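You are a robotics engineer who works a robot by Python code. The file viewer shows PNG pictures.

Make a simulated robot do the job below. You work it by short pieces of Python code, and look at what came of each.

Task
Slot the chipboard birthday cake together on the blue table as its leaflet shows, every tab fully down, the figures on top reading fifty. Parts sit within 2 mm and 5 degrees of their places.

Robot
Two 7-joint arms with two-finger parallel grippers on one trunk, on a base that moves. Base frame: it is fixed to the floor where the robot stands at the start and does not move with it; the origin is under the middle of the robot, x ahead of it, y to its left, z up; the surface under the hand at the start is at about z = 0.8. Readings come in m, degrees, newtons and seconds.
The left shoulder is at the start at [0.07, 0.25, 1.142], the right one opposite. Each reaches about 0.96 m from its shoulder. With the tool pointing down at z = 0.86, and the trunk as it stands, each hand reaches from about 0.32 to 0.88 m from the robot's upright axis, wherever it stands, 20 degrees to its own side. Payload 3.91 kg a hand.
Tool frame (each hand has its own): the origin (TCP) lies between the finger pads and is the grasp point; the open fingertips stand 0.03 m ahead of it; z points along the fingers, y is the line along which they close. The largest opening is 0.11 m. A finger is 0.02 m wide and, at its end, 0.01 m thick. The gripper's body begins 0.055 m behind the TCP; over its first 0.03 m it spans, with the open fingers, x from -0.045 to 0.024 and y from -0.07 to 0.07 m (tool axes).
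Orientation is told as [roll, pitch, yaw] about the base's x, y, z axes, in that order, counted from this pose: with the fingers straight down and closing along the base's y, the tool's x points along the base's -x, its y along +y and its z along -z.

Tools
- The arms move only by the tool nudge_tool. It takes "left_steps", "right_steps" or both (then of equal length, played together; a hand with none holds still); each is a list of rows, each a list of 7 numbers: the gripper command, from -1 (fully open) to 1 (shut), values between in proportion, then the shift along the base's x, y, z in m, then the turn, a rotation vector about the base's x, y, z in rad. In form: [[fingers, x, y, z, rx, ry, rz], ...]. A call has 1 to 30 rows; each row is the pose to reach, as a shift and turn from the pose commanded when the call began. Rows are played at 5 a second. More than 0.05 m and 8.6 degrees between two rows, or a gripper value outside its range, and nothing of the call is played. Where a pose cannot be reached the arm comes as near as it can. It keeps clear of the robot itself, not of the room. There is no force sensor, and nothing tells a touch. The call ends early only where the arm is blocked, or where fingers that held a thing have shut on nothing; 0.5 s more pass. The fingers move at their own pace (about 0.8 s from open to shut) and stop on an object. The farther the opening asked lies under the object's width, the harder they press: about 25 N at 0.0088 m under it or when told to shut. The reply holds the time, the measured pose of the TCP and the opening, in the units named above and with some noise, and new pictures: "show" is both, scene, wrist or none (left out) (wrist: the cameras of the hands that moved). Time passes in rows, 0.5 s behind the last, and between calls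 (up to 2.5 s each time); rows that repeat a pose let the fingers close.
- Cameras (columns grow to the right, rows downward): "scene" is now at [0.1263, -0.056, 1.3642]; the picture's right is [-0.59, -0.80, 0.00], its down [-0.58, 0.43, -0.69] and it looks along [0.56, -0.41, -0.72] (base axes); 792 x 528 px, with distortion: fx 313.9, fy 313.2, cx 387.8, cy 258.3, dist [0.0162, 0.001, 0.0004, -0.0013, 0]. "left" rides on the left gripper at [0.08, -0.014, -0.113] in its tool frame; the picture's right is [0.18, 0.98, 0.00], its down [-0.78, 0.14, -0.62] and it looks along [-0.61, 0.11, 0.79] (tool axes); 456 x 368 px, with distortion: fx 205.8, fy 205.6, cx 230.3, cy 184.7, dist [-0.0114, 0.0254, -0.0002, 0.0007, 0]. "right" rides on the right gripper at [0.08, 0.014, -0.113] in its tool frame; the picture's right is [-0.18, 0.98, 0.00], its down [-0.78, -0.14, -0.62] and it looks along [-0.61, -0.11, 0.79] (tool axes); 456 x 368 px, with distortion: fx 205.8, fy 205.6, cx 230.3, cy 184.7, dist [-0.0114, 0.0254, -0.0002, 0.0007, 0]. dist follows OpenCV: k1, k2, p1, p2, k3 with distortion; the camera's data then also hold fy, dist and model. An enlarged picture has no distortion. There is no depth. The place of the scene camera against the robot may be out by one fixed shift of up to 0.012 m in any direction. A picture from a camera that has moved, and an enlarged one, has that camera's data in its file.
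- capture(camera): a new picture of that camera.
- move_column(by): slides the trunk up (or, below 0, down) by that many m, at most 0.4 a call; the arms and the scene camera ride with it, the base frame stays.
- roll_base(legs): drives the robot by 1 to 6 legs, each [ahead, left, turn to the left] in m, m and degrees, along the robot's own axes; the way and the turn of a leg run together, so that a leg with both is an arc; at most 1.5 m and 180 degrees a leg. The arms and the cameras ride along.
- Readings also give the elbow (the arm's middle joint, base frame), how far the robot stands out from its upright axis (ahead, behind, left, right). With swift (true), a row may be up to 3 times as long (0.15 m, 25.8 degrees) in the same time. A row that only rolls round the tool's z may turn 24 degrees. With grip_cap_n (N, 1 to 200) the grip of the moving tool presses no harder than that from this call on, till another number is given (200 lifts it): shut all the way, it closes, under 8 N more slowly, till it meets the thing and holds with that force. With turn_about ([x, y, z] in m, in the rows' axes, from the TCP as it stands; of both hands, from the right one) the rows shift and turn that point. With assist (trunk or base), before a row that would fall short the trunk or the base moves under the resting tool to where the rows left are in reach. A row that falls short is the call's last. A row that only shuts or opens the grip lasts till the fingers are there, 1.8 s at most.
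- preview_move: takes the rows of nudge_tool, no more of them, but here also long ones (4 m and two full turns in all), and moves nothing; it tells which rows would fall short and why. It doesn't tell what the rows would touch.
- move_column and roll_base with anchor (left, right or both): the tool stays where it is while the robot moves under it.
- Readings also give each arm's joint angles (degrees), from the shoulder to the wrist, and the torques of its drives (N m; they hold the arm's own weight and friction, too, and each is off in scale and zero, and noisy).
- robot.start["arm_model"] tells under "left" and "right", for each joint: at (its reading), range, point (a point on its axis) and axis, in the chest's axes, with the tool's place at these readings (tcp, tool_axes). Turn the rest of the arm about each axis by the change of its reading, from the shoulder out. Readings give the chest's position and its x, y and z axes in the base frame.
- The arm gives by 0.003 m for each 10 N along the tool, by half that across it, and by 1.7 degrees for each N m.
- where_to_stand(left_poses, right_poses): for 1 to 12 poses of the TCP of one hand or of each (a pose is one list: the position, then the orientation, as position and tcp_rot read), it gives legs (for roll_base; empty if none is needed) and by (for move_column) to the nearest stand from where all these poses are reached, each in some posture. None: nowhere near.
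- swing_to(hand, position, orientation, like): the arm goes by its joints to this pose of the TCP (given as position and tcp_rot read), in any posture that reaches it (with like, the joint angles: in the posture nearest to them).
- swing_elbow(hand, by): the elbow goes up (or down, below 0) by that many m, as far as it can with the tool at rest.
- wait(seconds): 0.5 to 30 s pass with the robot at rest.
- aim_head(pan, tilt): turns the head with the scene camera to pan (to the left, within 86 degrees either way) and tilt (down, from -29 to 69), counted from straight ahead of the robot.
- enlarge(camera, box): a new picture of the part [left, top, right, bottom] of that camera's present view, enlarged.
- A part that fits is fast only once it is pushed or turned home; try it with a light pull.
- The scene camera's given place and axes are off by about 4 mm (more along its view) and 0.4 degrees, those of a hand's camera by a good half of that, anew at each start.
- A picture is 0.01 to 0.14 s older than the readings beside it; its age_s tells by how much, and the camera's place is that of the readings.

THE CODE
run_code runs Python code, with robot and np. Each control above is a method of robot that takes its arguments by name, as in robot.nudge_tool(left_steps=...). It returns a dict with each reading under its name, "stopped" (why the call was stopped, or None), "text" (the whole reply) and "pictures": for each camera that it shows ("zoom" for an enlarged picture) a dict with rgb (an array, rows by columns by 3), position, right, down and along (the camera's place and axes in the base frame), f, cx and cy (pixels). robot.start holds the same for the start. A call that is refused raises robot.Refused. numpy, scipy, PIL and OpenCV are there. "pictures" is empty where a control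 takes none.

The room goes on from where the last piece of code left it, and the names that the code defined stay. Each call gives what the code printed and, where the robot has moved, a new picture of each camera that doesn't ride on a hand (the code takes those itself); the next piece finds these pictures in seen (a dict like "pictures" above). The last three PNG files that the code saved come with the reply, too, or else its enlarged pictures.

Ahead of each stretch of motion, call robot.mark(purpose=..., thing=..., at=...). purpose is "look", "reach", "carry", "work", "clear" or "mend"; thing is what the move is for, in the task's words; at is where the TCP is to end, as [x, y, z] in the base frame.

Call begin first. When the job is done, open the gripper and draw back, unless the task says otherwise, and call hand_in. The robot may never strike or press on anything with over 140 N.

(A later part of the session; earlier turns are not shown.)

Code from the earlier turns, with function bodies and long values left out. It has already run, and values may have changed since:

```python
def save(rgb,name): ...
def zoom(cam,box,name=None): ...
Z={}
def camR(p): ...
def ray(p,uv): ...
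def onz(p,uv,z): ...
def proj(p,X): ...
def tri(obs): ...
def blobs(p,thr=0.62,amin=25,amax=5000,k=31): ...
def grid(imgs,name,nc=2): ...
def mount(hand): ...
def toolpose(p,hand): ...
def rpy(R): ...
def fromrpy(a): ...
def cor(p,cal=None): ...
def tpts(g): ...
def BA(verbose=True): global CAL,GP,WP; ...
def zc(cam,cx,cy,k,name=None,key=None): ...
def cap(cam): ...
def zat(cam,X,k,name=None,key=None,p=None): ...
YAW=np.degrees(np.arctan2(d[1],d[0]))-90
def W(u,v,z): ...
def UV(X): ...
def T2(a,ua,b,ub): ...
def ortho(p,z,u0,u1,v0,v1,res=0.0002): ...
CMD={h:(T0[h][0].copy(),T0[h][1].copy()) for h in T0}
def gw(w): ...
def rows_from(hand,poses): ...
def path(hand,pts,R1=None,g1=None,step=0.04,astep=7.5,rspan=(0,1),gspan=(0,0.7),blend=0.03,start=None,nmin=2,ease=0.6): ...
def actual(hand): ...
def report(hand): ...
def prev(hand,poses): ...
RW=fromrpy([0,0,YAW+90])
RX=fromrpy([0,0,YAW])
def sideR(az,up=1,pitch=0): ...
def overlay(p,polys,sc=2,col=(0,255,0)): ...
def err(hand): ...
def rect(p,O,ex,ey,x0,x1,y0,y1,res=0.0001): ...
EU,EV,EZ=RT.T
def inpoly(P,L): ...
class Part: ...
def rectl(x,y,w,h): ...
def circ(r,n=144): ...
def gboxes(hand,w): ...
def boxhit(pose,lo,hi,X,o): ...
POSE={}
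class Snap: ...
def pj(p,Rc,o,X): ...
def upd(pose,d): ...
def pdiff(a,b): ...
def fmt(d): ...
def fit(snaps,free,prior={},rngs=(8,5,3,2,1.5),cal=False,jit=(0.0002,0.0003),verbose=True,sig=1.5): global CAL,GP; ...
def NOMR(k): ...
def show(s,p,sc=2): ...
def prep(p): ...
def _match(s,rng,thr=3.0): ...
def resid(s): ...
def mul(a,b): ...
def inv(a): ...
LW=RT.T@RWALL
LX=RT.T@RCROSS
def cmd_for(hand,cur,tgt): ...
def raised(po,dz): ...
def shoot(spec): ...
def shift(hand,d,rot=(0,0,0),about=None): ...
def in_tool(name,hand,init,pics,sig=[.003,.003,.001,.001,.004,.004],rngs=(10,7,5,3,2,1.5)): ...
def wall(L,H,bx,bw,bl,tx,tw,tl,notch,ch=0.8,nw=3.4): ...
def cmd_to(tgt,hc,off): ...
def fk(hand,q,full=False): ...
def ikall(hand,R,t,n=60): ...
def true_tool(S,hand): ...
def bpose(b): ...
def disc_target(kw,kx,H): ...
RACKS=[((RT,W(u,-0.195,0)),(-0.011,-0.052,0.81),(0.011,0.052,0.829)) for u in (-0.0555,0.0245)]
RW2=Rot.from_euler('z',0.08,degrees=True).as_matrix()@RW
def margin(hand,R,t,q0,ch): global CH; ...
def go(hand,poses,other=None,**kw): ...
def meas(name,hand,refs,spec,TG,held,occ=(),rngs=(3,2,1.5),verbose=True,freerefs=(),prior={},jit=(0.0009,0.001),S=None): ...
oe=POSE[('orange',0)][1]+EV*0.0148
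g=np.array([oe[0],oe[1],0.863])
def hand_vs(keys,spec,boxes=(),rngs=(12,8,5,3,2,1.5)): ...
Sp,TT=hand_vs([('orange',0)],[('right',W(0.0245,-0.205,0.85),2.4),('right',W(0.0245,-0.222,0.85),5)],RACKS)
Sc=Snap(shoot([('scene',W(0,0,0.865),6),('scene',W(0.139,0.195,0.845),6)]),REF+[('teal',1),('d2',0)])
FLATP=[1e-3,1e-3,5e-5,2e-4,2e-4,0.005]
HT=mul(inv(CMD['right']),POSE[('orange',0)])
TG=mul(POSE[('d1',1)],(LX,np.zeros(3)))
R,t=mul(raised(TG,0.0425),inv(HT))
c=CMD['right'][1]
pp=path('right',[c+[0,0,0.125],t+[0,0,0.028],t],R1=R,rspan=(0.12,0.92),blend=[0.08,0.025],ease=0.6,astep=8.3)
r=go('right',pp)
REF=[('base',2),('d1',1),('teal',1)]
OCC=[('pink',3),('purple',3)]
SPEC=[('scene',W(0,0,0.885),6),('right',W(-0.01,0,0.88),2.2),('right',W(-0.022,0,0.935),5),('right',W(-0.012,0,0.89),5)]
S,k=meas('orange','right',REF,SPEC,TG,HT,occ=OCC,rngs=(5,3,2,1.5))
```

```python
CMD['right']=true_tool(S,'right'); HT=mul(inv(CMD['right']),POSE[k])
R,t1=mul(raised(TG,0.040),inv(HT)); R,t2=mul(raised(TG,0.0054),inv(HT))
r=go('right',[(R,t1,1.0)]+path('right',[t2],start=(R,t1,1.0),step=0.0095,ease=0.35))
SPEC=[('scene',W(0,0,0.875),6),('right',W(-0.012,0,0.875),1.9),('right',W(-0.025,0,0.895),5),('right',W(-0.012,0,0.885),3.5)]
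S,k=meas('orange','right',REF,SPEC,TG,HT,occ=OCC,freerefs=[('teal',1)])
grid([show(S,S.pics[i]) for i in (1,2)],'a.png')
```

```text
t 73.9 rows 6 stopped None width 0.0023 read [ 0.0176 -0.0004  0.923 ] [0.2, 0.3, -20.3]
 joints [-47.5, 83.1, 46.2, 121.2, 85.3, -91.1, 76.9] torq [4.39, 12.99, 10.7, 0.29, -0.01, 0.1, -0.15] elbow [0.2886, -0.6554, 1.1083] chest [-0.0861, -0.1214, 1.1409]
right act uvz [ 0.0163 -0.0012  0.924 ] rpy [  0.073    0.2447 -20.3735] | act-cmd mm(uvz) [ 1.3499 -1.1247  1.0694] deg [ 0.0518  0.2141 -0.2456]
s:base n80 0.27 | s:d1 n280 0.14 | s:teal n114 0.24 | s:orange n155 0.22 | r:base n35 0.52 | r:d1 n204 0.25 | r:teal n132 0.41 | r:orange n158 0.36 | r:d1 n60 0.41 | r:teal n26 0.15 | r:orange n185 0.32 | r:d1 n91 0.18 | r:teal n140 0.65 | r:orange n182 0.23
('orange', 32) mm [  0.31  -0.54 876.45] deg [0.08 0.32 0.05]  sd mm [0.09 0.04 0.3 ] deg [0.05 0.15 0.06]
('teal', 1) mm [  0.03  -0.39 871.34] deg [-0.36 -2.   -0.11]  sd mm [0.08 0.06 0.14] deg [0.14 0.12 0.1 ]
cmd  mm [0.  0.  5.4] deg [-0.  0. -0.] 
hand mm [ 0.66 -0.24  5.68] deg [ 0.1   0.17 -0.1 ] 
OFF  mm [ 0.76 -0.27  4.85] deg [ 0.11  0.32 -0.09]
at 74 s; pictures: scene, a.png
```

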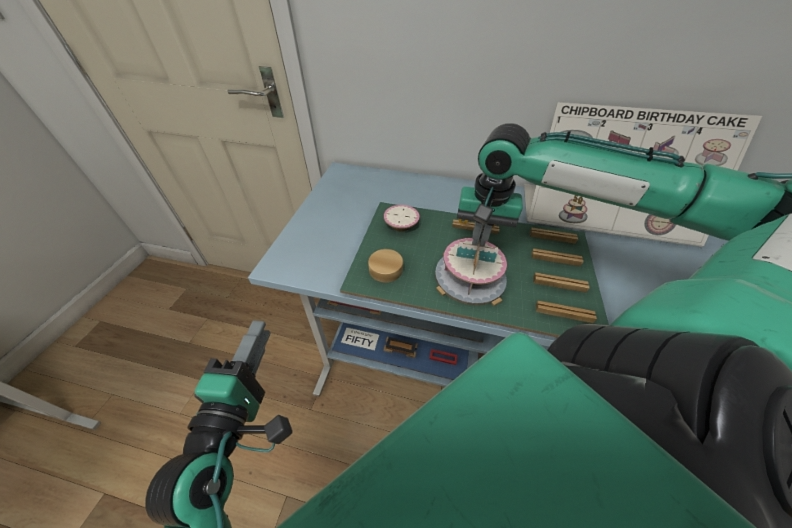

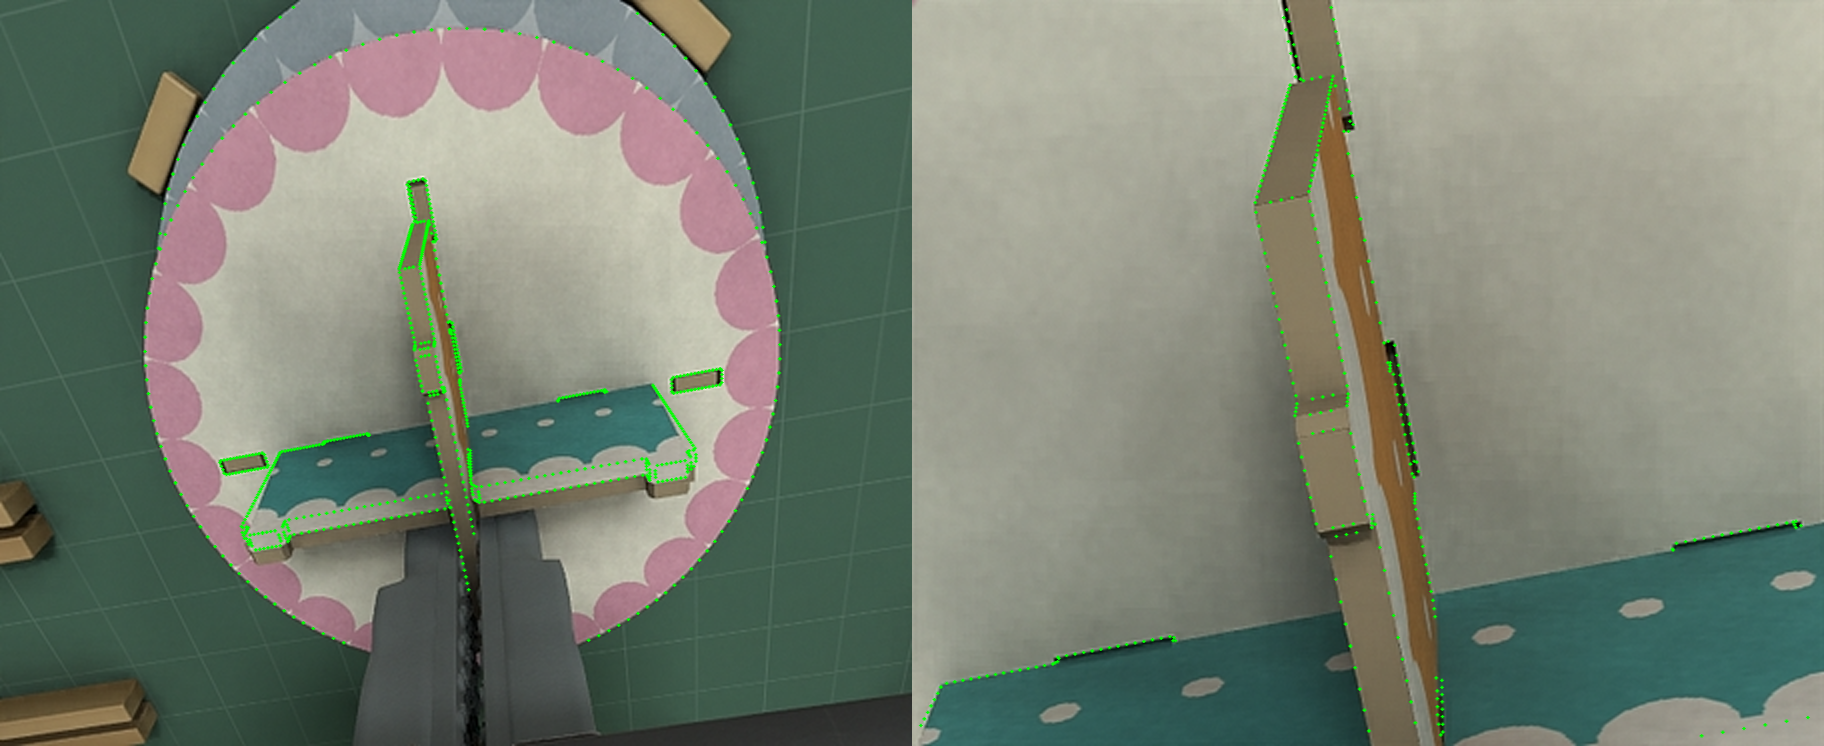

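```python
POSE[('teal',1)]=upd(mul(POSE[('d1',1)],(LW,np.zeros(3))),np.r_[0.0002,0,0.0001,0,np.radians(1.7),0])
fit([S],[k,('teal',1),('base',2)],prior={('base',2):(POSE[('base',2)],FLATP)},rngs=(3,2,1.5),jit=(0.0009,0.001),sig=1.0)
print('hand',fmt(pdiff(mul(true_tool(S,'right'),HT),TG)));print('OFF',fmt(pdiff(POSE[k],TG)))
grid([show(S,S.pics[i]) for i in (1,3)],'a.png')
```

```text
s:base n78 0.17 | s:d1 n276 0.14 | s:teal n172 0.12 | s:orange n158 0.21 | r:base n35 0.39 | r:d1 n204 0.26 | r:teal n209 0.21 | r:orange n163 0.36 | r:d1 n61 0.28 | r:teal n47 0.14 | r:orange n193 0.28 | r:d1 n92 0.17 | r:teal n268 0.18 | r:orange n193 0.21
('orange', 32) mm [  0.32  -0.55 876.45] deg [0.06 0.29 0.04]  sd mm [0.09 0.04 0.27] deg [0.06 0.14 0.06]
('teal', 1) mm [ -0.18  -0.48 871.55] deg [-0.07  2.58  0.09]  sd mm [0.05 0.04 0.08] deg [0.08 0.07 0.05]
('base', 2) mm [ -0.7   -0.43 819.67] deg [-0.01  0.    0.07]  sd mm [0.1  0.07 0.05] deg [0.01 0.01 0.24]
hand mm [ 0.72 -0.23  5.59] deg [ 0.06  0.16 -0.08]
OFF mm [ 0.77 -0.28  4.85] deg [ 0.09  0.29 -0.1 ]
at 74 s; pictures: a.png
```

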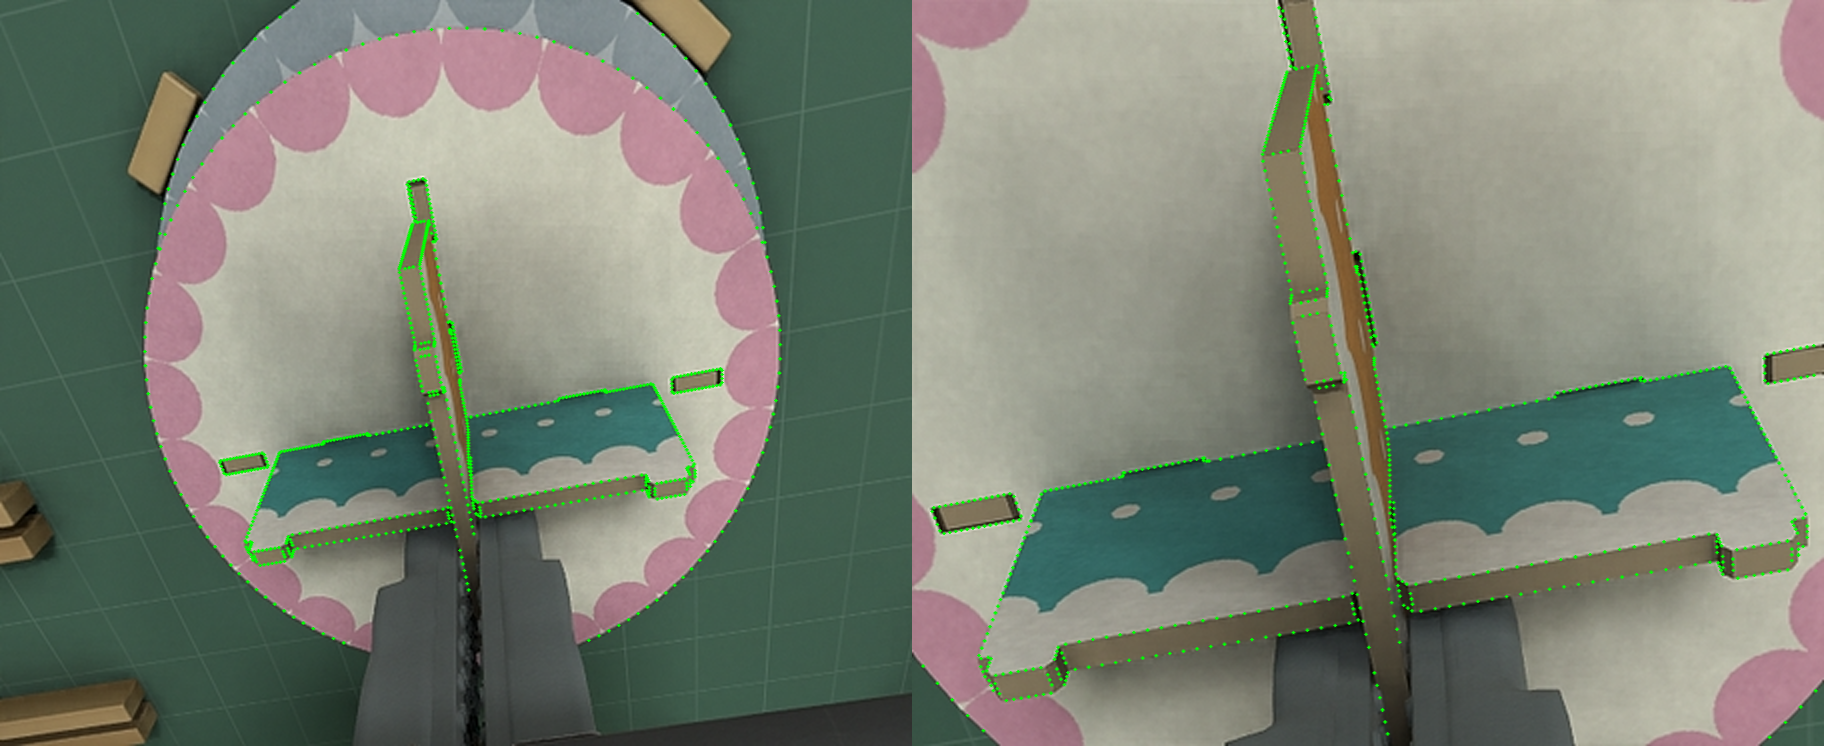

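```python
HT=(HT[0],(HT[1]+mul(inv(true_tool(S,'right')),POSE[k])[1])/2)
r=go('right',[(*shift('right',[-0.75,0.28,-0.8]),1.0)])
POSE[('teal',1)]=upd(mul(POSE[('d1',1)],(LW,np.zeros(3))),np.r_[0.0001,0,0.0,0,np.radians(0.5),0])
S,k=meas('orange','right',REF,SPEC,TG,HT,occ=OCC,freerefs=[('teal',1)])
grid([show(S,S.pics[i]) for i in (1,2)],'a.png')
```

```text
t 74.3 rows 1 stopped None width 0.0023 read [0.0159 0.0012 0.9224] [0.2, 0.2, -20.3]
 joints [-47.5, 83.2, 46.1, 121.3, 85.3, -91.0, 77.1] torq [4.33, 13.09, 10.17, 0.75, -0.05, 0.12, -0.07] elbow [0.2861, -0.6522, 1.1072] chest [-0.0861, -0.1214, 1.1409]
right act uvz [0.0144 0.     0.9222] rpy [ -0.0044   0.1897 -20.2508] | act-cmd mm(uvz) [ 0.2096 -0.2169  0.0652] deg [-0.0258  0.1591 -0.1227]
s:base n78 0.26 | s:d1 n272 0.15 | s:teal n145 0.37 | s:orange n152 0.19 | r:base n31 0.29 | r:d1 n202 0.24 | r:teal n192 0.16 | r:orange n152 0.27 | r:d1 n45 0.16 | r:teal n47 0.21 | r:orange n190 0.26 | r:d1 n84 0.17 | r:teal n245 0.24 | r:orange n185 0.18
('orange', 33) mm [  0.01  -0.26 876.09] deg [-0.    0.17  0.03]  sd mm [0.08 0.04 0.25] deg [0.05 0.13 0.06]
('teal', 1) mm [ -0.09  -0.48 871.34] deg [-0.14  0.95  0.09]  sd mm [0.05 0.05 0.1 ] deg [0.09 0.08 0.06]
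cmd  mm [-0.72  0.26  4.23] deg [-0.  0. -0.] 
hand mm [0.26 0.09 4.66] deg [-0.04 -0.14 -0.02] 
OFF  mm [0.47 0.01 4.49] deg [ 0.03  0.17 -0.11]
at 74 s; pictures: scene, a.png
```

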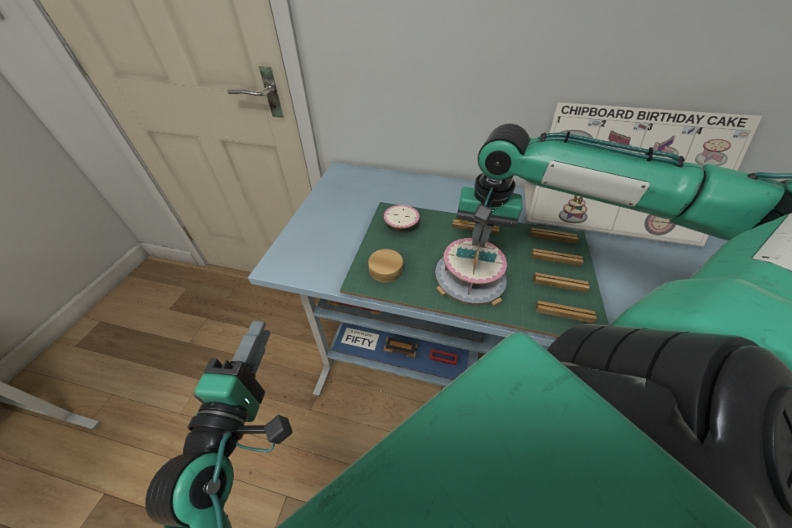

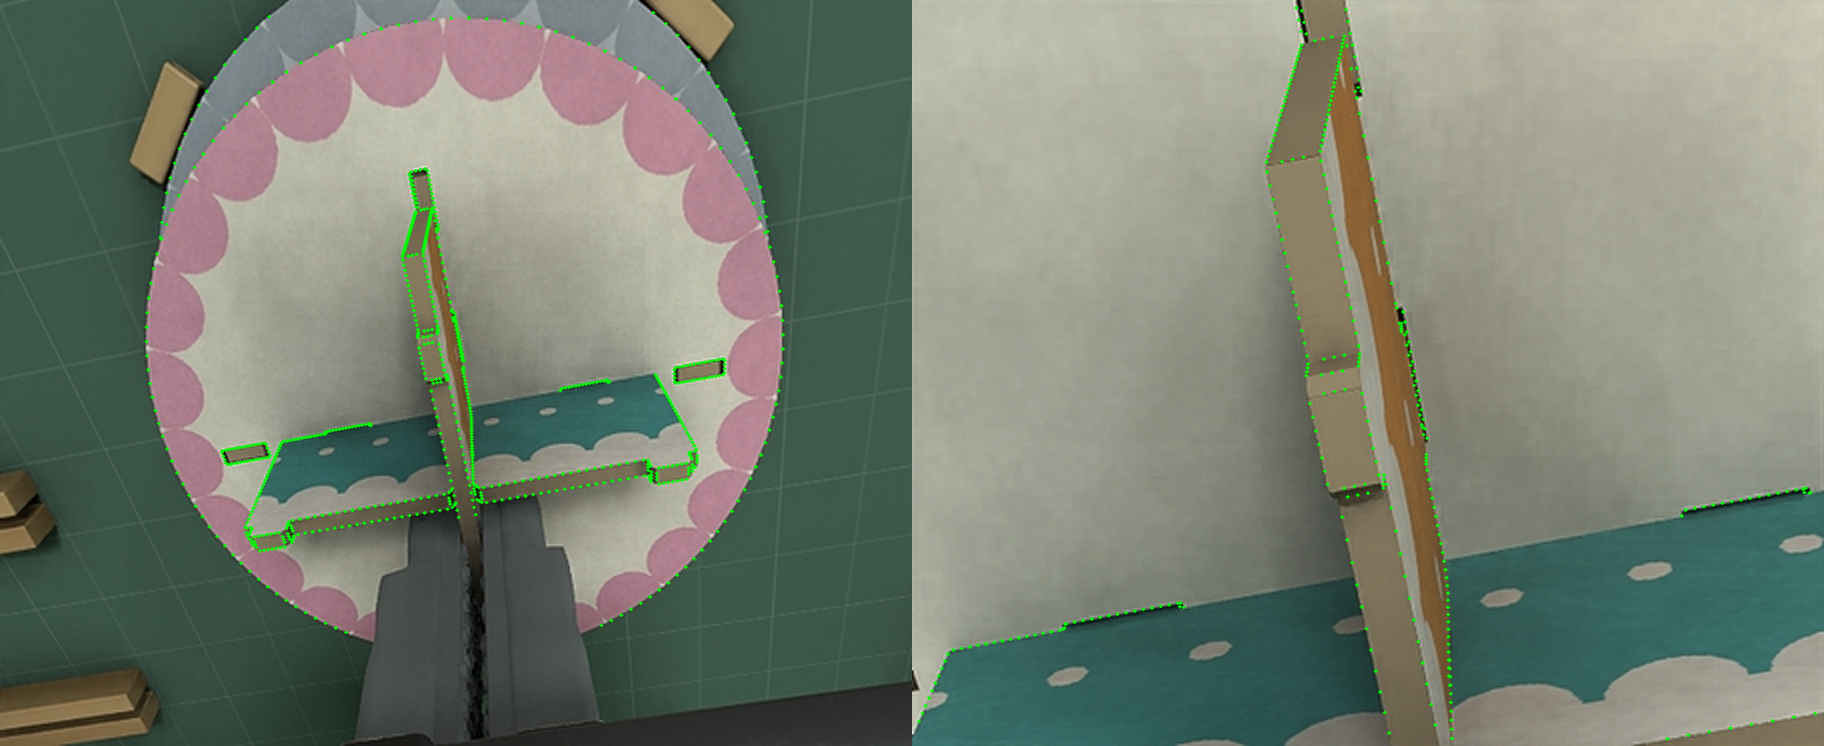

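```python
robot.mark(purpose='work',thing='orange wall',at=list(map(float,CMD['right'][1]-[0,0,0.0045])))
r=go('right',[(*shift('right',[-0.4,0,-z]),1.0) for z in (1.5,4.0,6.3)])
POSE[('teal',1)]=mul(POSE[('d1',1)],(LW,np.zeros(3)))
S,k=meas('orange','right',REF,SPEC,TG,HT,occ=OCC,freerefs=[('teal',1)])
grid([show(S,S.pics[i]) for i in (1,2)],'a.png'); save(overlay(S.pics[0],[]),'b.png')
```

```text
t 75.1 rows 3 stopped None width 0.0023 read [0.0159 0.0004 0.9177] [0.1, 0.2, -20.3]
 joints [-47.7, 83.3, 45.5, 121.2, 84.9, -90.3, 77.1] torq [2.69, 12.34, 7.44, 0.4, 0.19, 0.47, -0.05] elbow [0.2861, -0.6522, 1.1072] chest [-0.0876, -0.1203, 1.1421]
right act uvz [ 0.0138 -0.0001  0.9189] rpy [ -0.0616   0.2063 -20.3434] | act-cmd mm(uvz) [ 0.0741 -0.3151  3.0566] deg [-0.0828  0.1757 -0.2152]
s:base n77 0.65 | s:d1 n267 0.16 | s:teal n176 0.13 | s:orange n147 0.22 | r:base n31 0.62 | r:d1 n203 0.25 | r:teal n215 0.13 | r:orange n147 0.27 | r:d1 n34 0.17 | r:teal n58 0.08 | r:orange n184 0.29 | r:d1 n83 0.16 | r:teal n273 0.20 | r:orange n186 0.21
('orange', 34) mm [ -0.7   -0.41 871.5 ] deg [-0.05  0.34  0.02]  sd mm [0.1  0.04 0.27] deg [0.06 0.16 0.06]
('teal', 1) mm [ -0.64  -0.37 871.65] deg [-0.14  0.25  0.06]  sd mm [0.04 0.05 0.08] deg [0.08 0.06 0.05]
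cmd  mm [-1.12  0.26 -2.07] deg [-0.  0. -0.] 
hand mm [-0.16 -0.08  0.19] deg [-0.06  0.11 -0.07] 
OFF  mm [-0.25 -0.14 -0.1 ] deg [-0.02  0.34 -0.12]
at 75 s; pictures: scene, a.png, b.png
```

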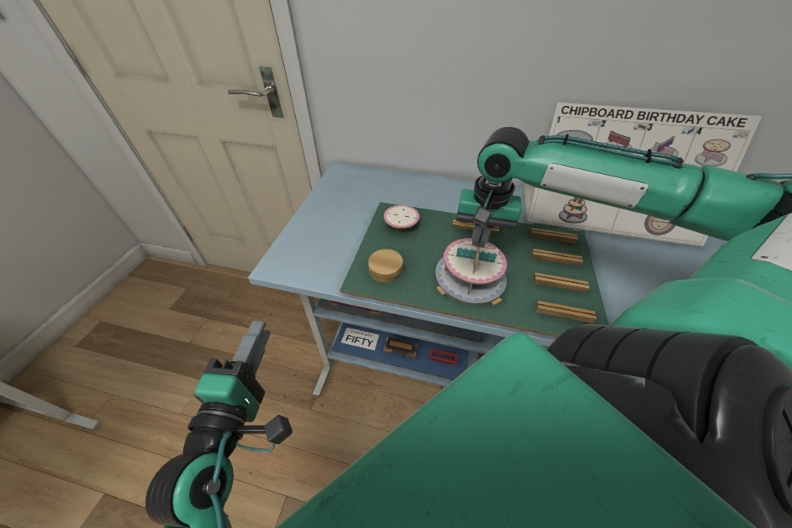

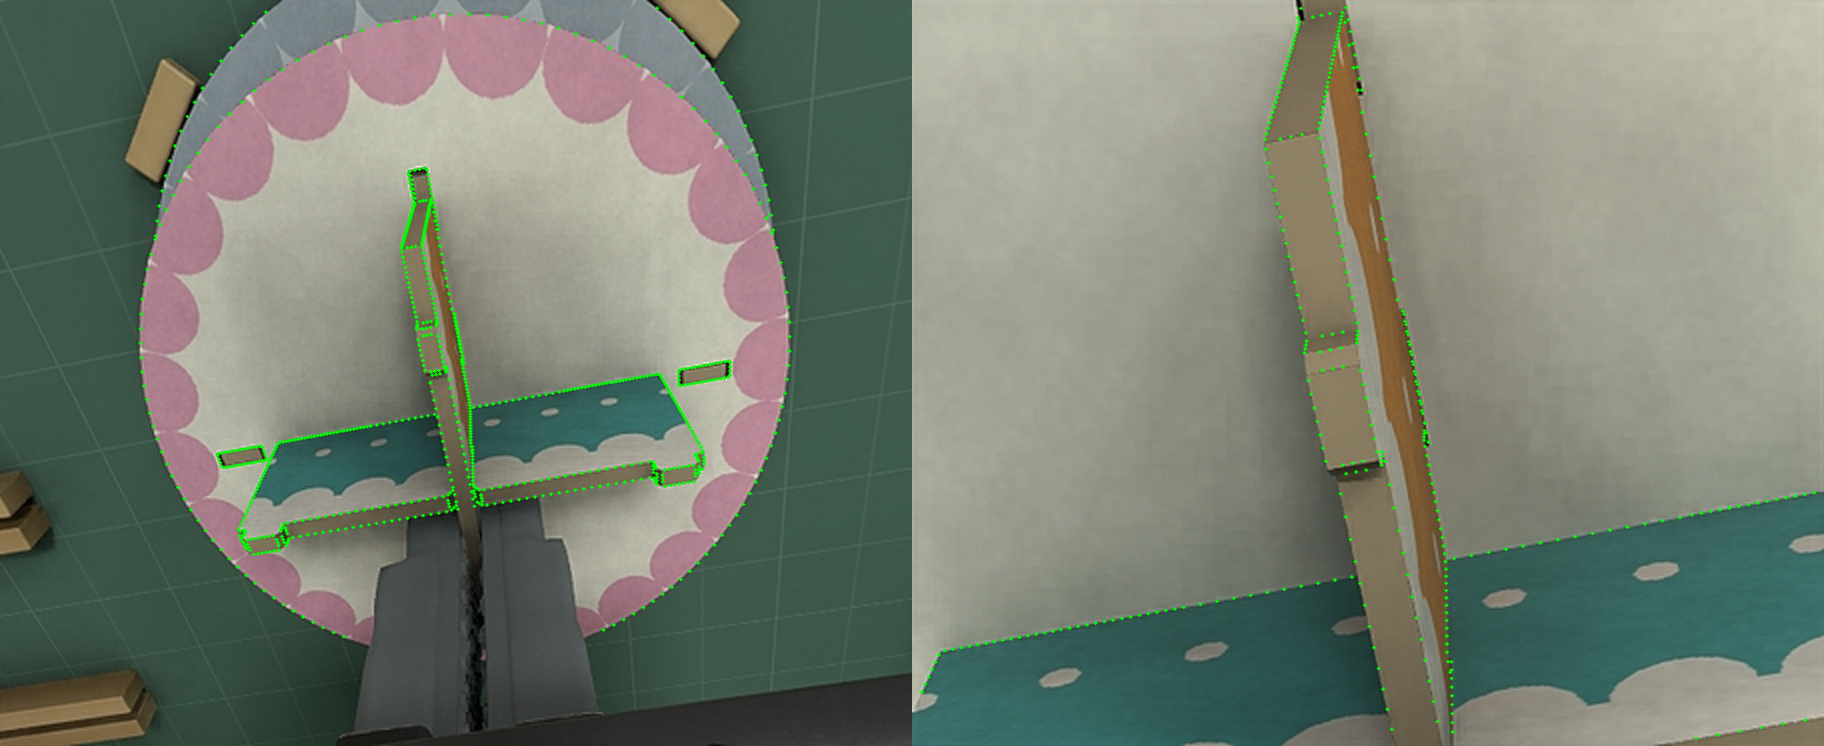

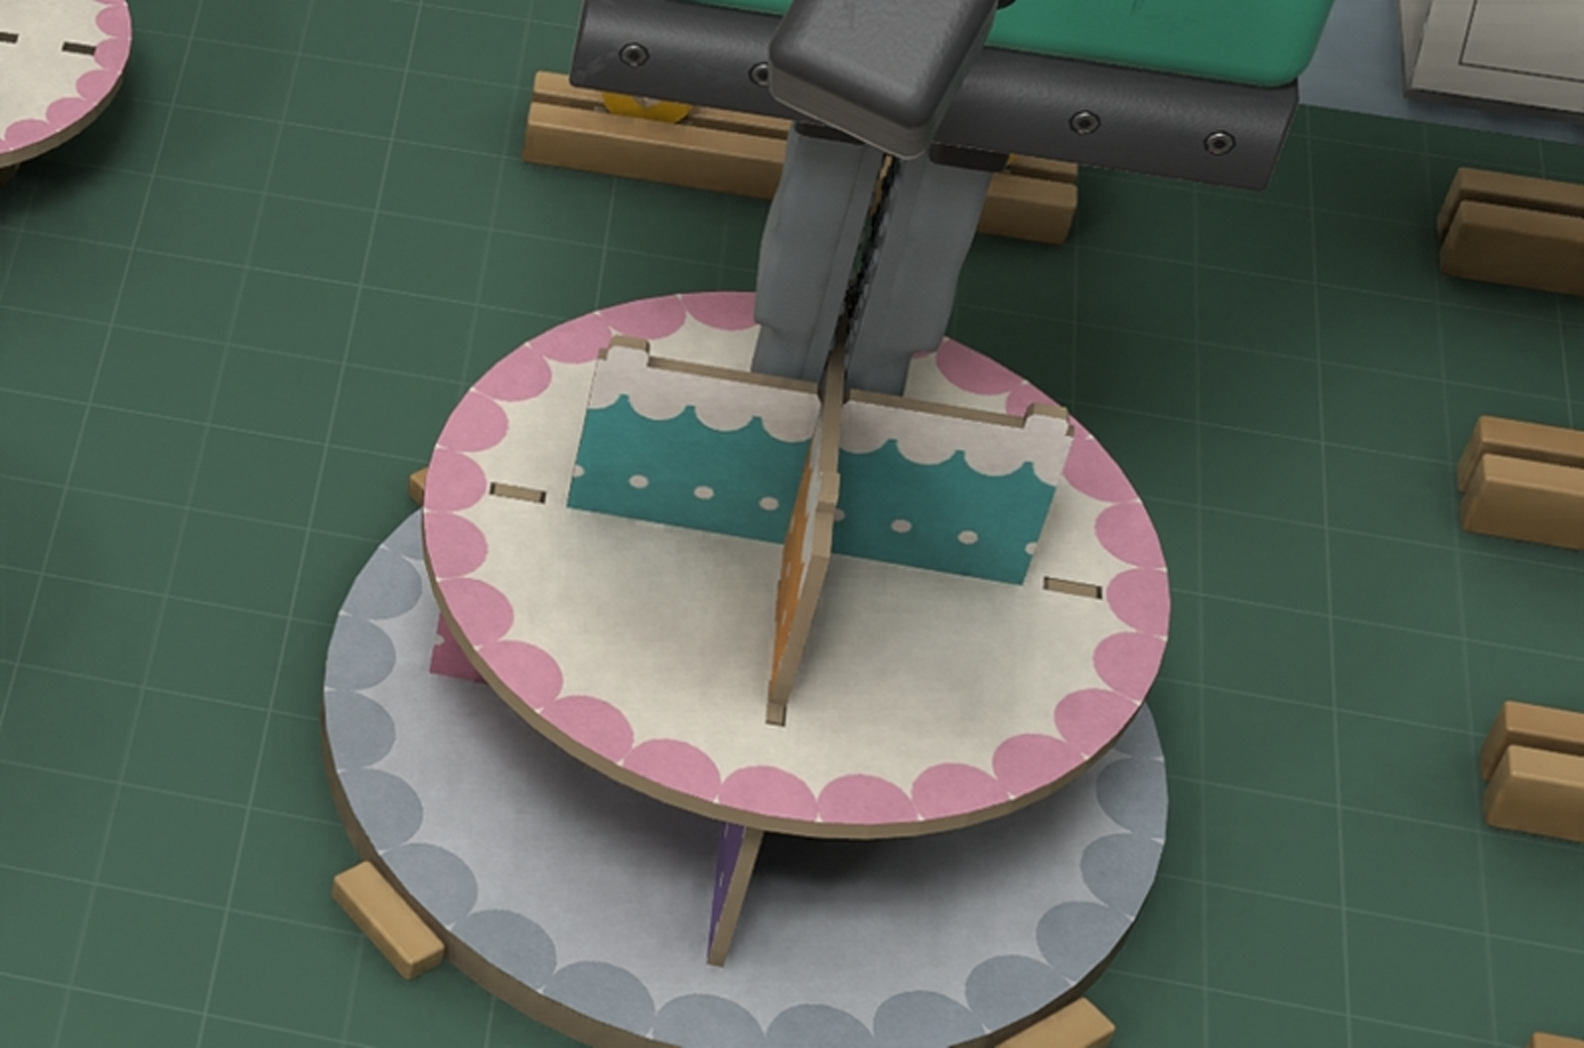

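```python
POSE[('orange',1)]=POSE[k]
R,t=shift('right',[0.4,0,1.8])
robot.mark(purpose='clear',thing='orange wall',at=list(map(float,t+[0,0,0.045])))
RD=fromrpy([0,0,YAW+48.83]); g=POSE[('d2',0)][1]+[0,0,0.019]
pp=path('right',[t+[0,0,0.06],g+[0,0,0.095],g+[0,0,0.025]],R1=RD,g1=-1.0,rspan=(0.14,0.9),gspan=(0.15,0.7),blend=[0.03,0.05],ease=0.75,start=(R,t,gw(0.024)))
prev('right',pp+[(RD,g,-1)])
r=go('right',[(R,t,1.0),(R,t,gw(0.024))])
robot.mark(purpose='reach',thing='small disc',at=list(map(float,g)))
r=go('right',pp)
Sp,TT=hand_vs([('d2',0)],[('right',W(0.139,0.195,0.845),2.4)])
REF=[('d1',1),('teal',1),('orange',1),('base',2)]
Sc=Snap(shoot([('scene',W(0,0,0.875),6),('scene',W(0.139,0.195,0.845),6)]),REF+[('d2',0)],occ=OCC)
fit([Sc],[],rngs=(8,4,2),jit=(0.0009,0.001),sig=1.0,verbose=False)
WP_=[1e-3,1e-3,1e-4,5e-3,5e-3,0.01]
fit([Sc],REF,prior={('base',2):(POSE[('base',2)],FLATP),('d1',1):(POSE[('d1',1)],FLATP),('teal',1):(POSE[('teal',1)],WP_),('orange',1):(POSE[('orange',1)],WP_)},rngs=(3,2,1.5),jit=(0.0009,0.001),sig=1.0)
save(show(Sp,Sp.pics[0]),'a.png'); save(show(Sc,Sc.pics[0]),'b.png')
Z['s_fig2']=zat('scene',W(0.12,0,0.85),6)
```

```text
every row is in reach
t 75.9 rows 2 stopped None width 0.0242 read [0.016  0.0012 0.9174] [-0.1, 0.4, -20.3]
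 joints [-47.7, 83.4, 45.4, 121.1, 85.0, -90.2, 77.1] torq [4.87, 13.23, 10.53, 0.74, 0.09, 0.05, -0.09] elbow [0.2872, -0.6526, 1.1093] chest [-0.0867, -0.1217, 1.1403]
right act uvz [0.0151 0.0011 0.9178] rpy [ -0.1009   0.2455 -20.2927] | act-cmd mm(uvz) [0.9626 0.9226 0.1122] deg [-0.1222  0.2148 -0.1644]
t 79.4 rows 15 stopped None width 0.1099 read [0.1402 0.1958 0.8899] [0.4, 0.4, 28.4]
 joints [-60.2, 130.0, 31.3, 83.0, 116.8, -60.1, 17.6] torq [14.11, 6.67, 8.5, -3.8, -0.06, 0.1, -0.03] elbow [0.4573, -0.4349, 1.261] chest [-0.085, -0.1196, 1.1433]
right act uvz [0.1411 0.1947 0.8896] rpy [ 0.3711  0.4757 28.569 ] | act-cmd mm(uvz) [ 1.9996 -0.0807  0.3917] deg [-0.1136  0.5925 -0.0317]
r:d2 n276 0.16
jit mm [ 0.77 -0.96  0.65] deg [ 0.    0.01 -0.  ] 
true tool [0.1403 0.1951 0.8886] [ 0.3778  0.4787 28.5791] true-cmd mm [ 1.21  0.31 -0.71] deg [-0.11  0.6  -0.02]
s:d1 n285 0.11 | s:teal n177 0.12 | s:orange n222 0.19 | s:base n89 0.14 | s:d2 n45 0.11 | s:d1 n71 0.21 | s:teal n38 0.25 | s:base n3 0.39 | s:d2 n213 0.09
('d1', 1) mm [ -0.84  -0.08 871.6 ] deg [-0.03  0.    0.16]  sd mm [0.21 0.13 0.05] deg [0.01 0.01 0.08]
('teal', 1) mm [ -1.06  -0.3  871.65] deg [-0.18  0.18  0.05]  sd mm [0.24 0.17 0.1 ] deg [0.2  0.13 0.22]
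('orange', 1) mm [ -0.99  -0.2  871.5 ] deg [-0.02  0.19  0.11]  sd mm [0.32 0.15 0.1 ] deg [0.12 0.21 0.07]
('base', 2) mm [ -0.73  -0.27 819.67] deg [-0.01  0.    0.12]  sd mm [0.22 0.14 0.05] deg [0.01 0.01 0.23]
at 79 s; pictures: scene, a.png, b.png
```

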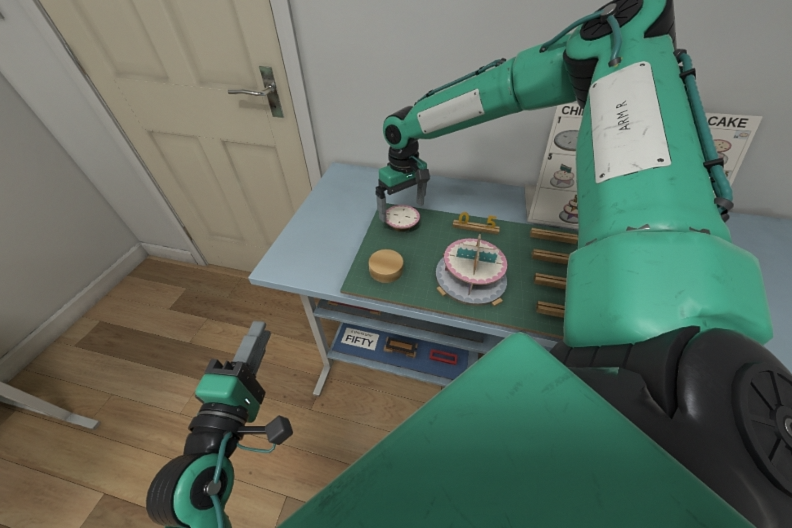

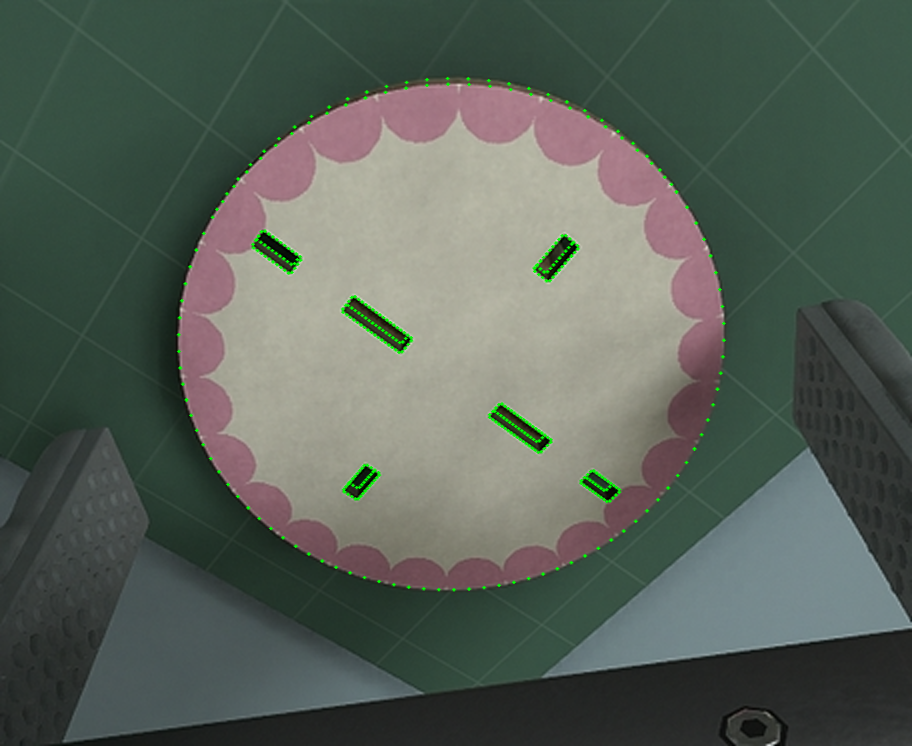

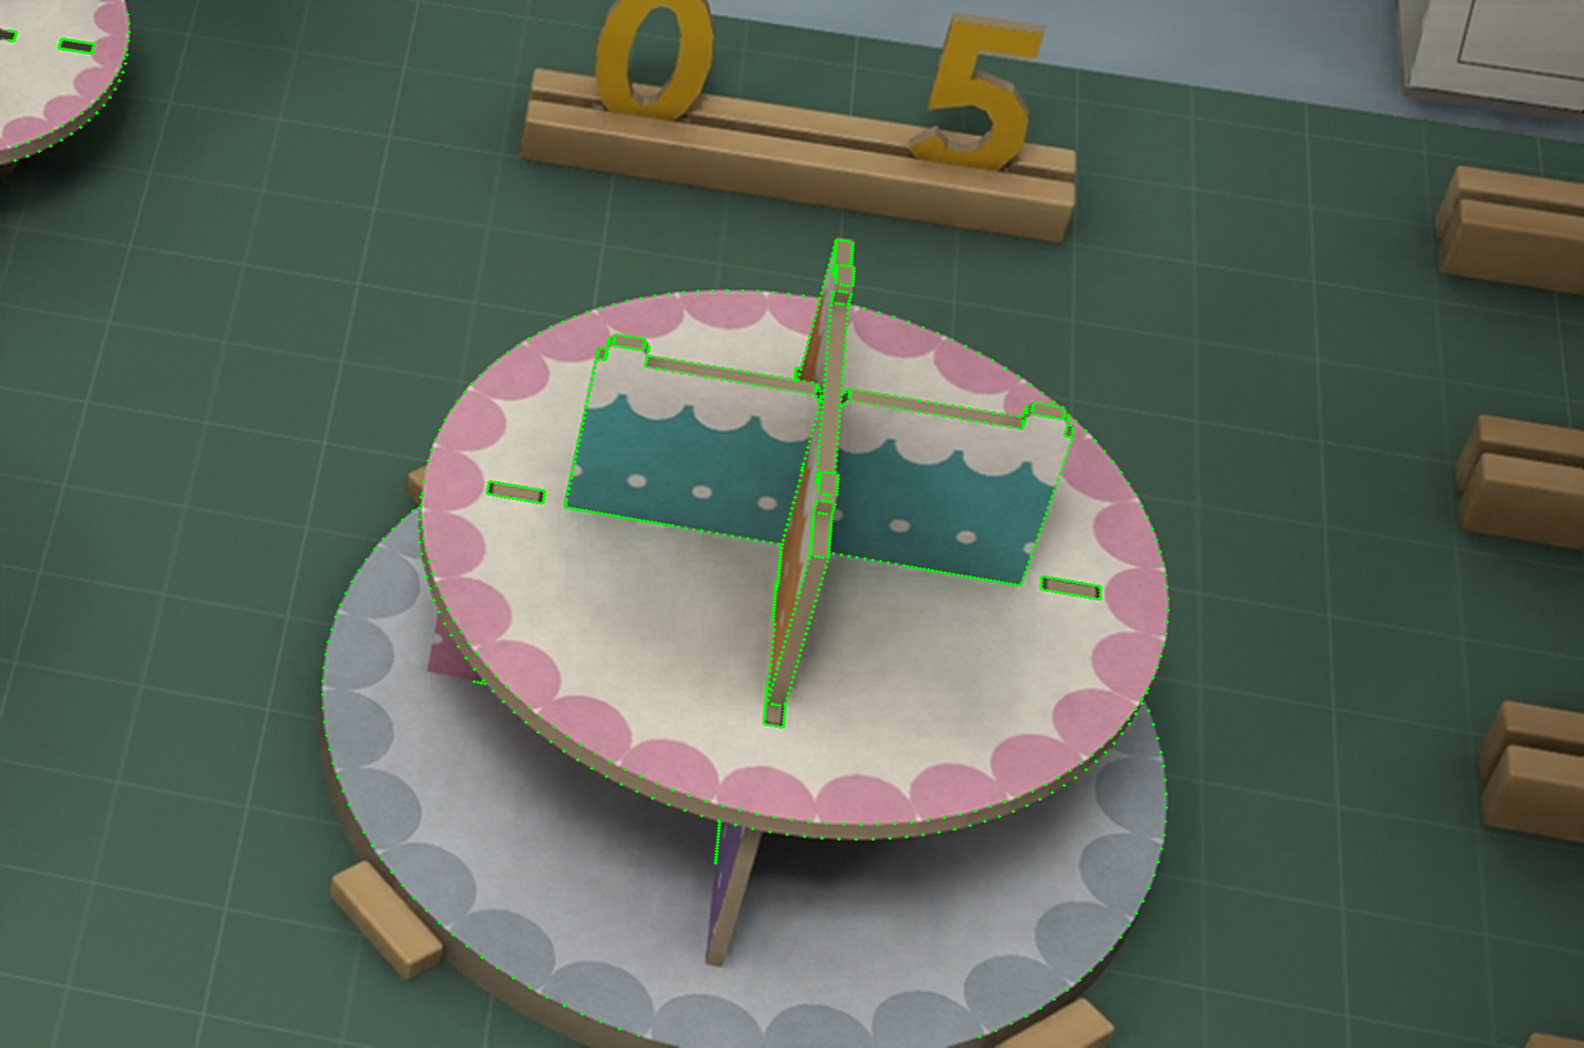

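```python
CMD['right']=TT
pp=path('right',[g],R1=RD,step=0.015,g1=gw(0.104)); pp+=[(RD,g,1.0)]
r=go('right',pp)
POSE[('d2',1)]=POSE[('d2',0)]
Sp,TT=hand_vs([('d2',1)],[('right',W(0.139,0.195,0.845),2.0)])
save(show(Sp,Sp.pics[0]),'a.png'); zat('scene',W(0.139,0.195,0.85),6,'b.png')
HT=mul(inv(TT),POSE[('d2',1)]); print(HT)
```

```text
t 81.2 rows 3 stopped None width 0.0921 read [0.1395 0.1948 0.8645] [-0.1, -0.1, 28.6]
 joints [-62.5, 130.5, 30.9, 83.2, 115.5, -57.1, 18.7] torq [13.72, 6.15, 8.47, -3.67, 0.05, -0.01, -0.06] elbow [0.4611, -0.4296, 1.251] chest [-0.0852, -0.1196, 1.1433]
right act uvz [0.1388 0.1952 0.8642] rpy [-0.1389  0.0078 28.4262] | act-cmd mm(uvz) [-0.3548  0.4016 -0.0328] deg [-0.0975 -0.0993 -0.1729]
r:d2 n246 0.31
jit mm [-0.25 -0.   -0.41] deg [ 0.    0.01 -0.04] 
true tool [0.1387 0.1949 0.8645] [-0.1536  0.0113 28.4602] true-cmd mm [-0.41  0.06  0.29] deg [-0.11 -0.11 -0.14]
(array([[-0.6611, -0.7503, -0.0009],
       [-0.7503,  0.6611, -0.003 ],
       [ 0.0028, -0.0013, -1.    ]]), array([-0.0002, -0.0003,  0.0193]))
at 81 s; pictures: scene, a.png, b.png
```

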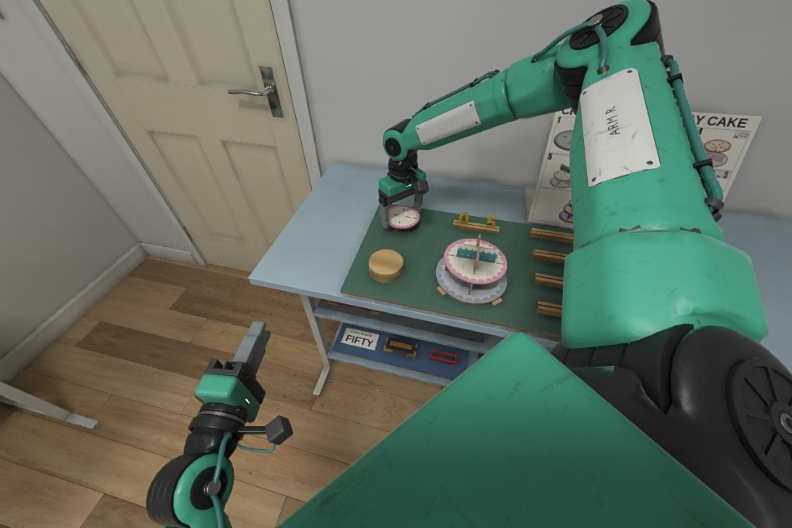

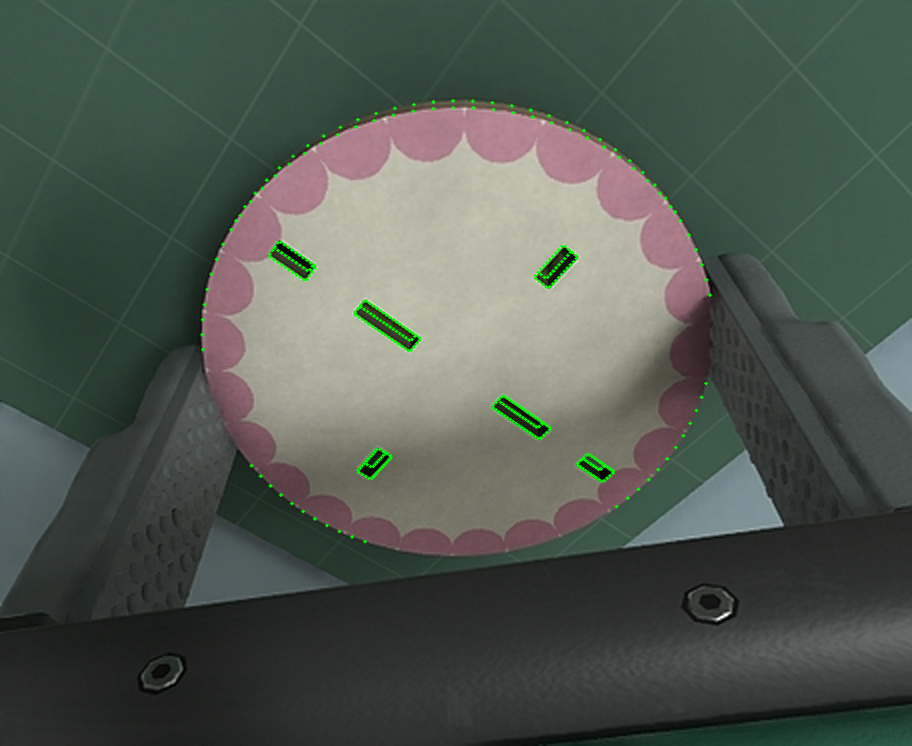

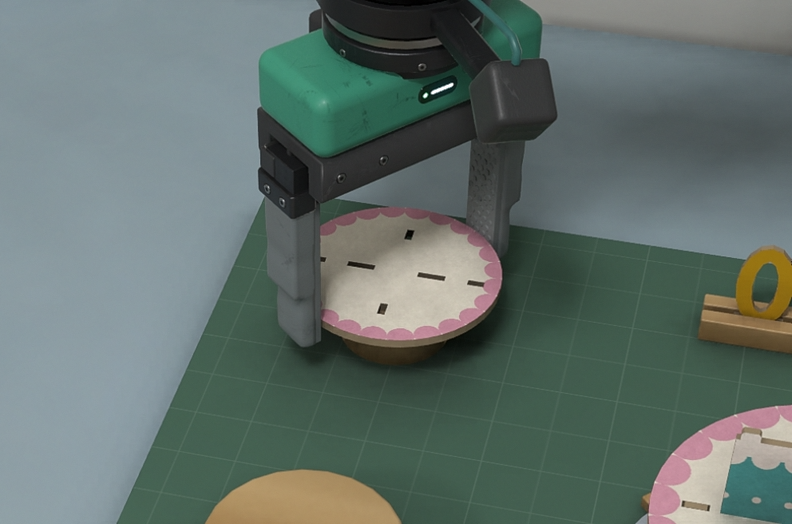

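```python
TG=disc_target(('teal',1),('orange',1),0.038)
CMD['right']=TT
R,t=mul(raised(TG,0.0085),inv(HT))
robot.mark(purpose='carry',thing='small disc',at=list(map(float,t-[0,0,0.0085])))
c=CMD['right'][1]
pp=path('right',[c+[0,0,0.095],t+[0,0,0.026],t],R1=R,rspan=(0.2,0.9),blend=[0.075,0.022],ease=0.8)
r=go('right',pp)
SPEC=[('scene',W(0,0,0.882),6),('right',W(-0.012,-0.012,0.90),1.6),('right',W(-0.02,-0.02,0.90),3.0)]
S,k=meas('d2','right',REF,SPEC,TG,HT,occ=OCC,rngs=(4,3,2,1.5))
grid([show(S,S.pics[i]) for i in (1,2)],'a.png'); save(show(S,S.pics[0]),'b.png')
```

```text
tops [ -0.9275  -0.1669 913.6484] [ -0.8471  -0.1853 913.5036] [0.0505 0.1065]
t 84.8 rows 15 stopped None width 0.0921 read [ 0.0003 -0.0002  0.9399] [-0.1, 0.0, 28.6]
 joints [-19.3, 75.3, 27.0, 124.4, 82.0, -103.5, 29.5] torq [4.54, 18.03, 9.42, 0.28, 0.06, 0.07, -0.14] elbow [0.2851, -0.6439, 1.0489] chest [-0.0864, -0.1211, 1.1429]
right act uvz [-0.0011 -0.0003  0.9409] rpy [-0.0833 -0.0022 28.357 ] | act-cmd mm(uvz) [ 0.2815 -0.1512 -0.4405] deg [ 0.0232  0.0969 -0.1062]
s:d1 n221 0.14 | s:teal n36 0.24 | s:orange n71 0.18 | s:base n75 0.15 | s:d2 n162 0.13 | r:d1 n70 0.29 | r:base n62 0.30 | r:d2 n208 0.15 | r:d1 n99 0.49 | r:orange n7 1.27 | r:base n28 0.21 | r:d2 n194 0.15
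('d2', 35) mm [ -1.48  -0.87 921.64] deg [ 0.04  0.45 -0.17]  sd mm [0.08 0.05 0.1 ] deg [0.13 0.11 0.09]
cmd  mm [0.  0.  8.5] deg [ 0. -0. -0.] 
hand mm [-0.44 -0.37  8.3 ] deg [ 0.03  0.11 -0.09] 
OFF  mm [-0.55 -0.68  8.07] deg [ 0.04  0.45 -0.25]
at 85 s; pictures: scene, a.png, b.png
```

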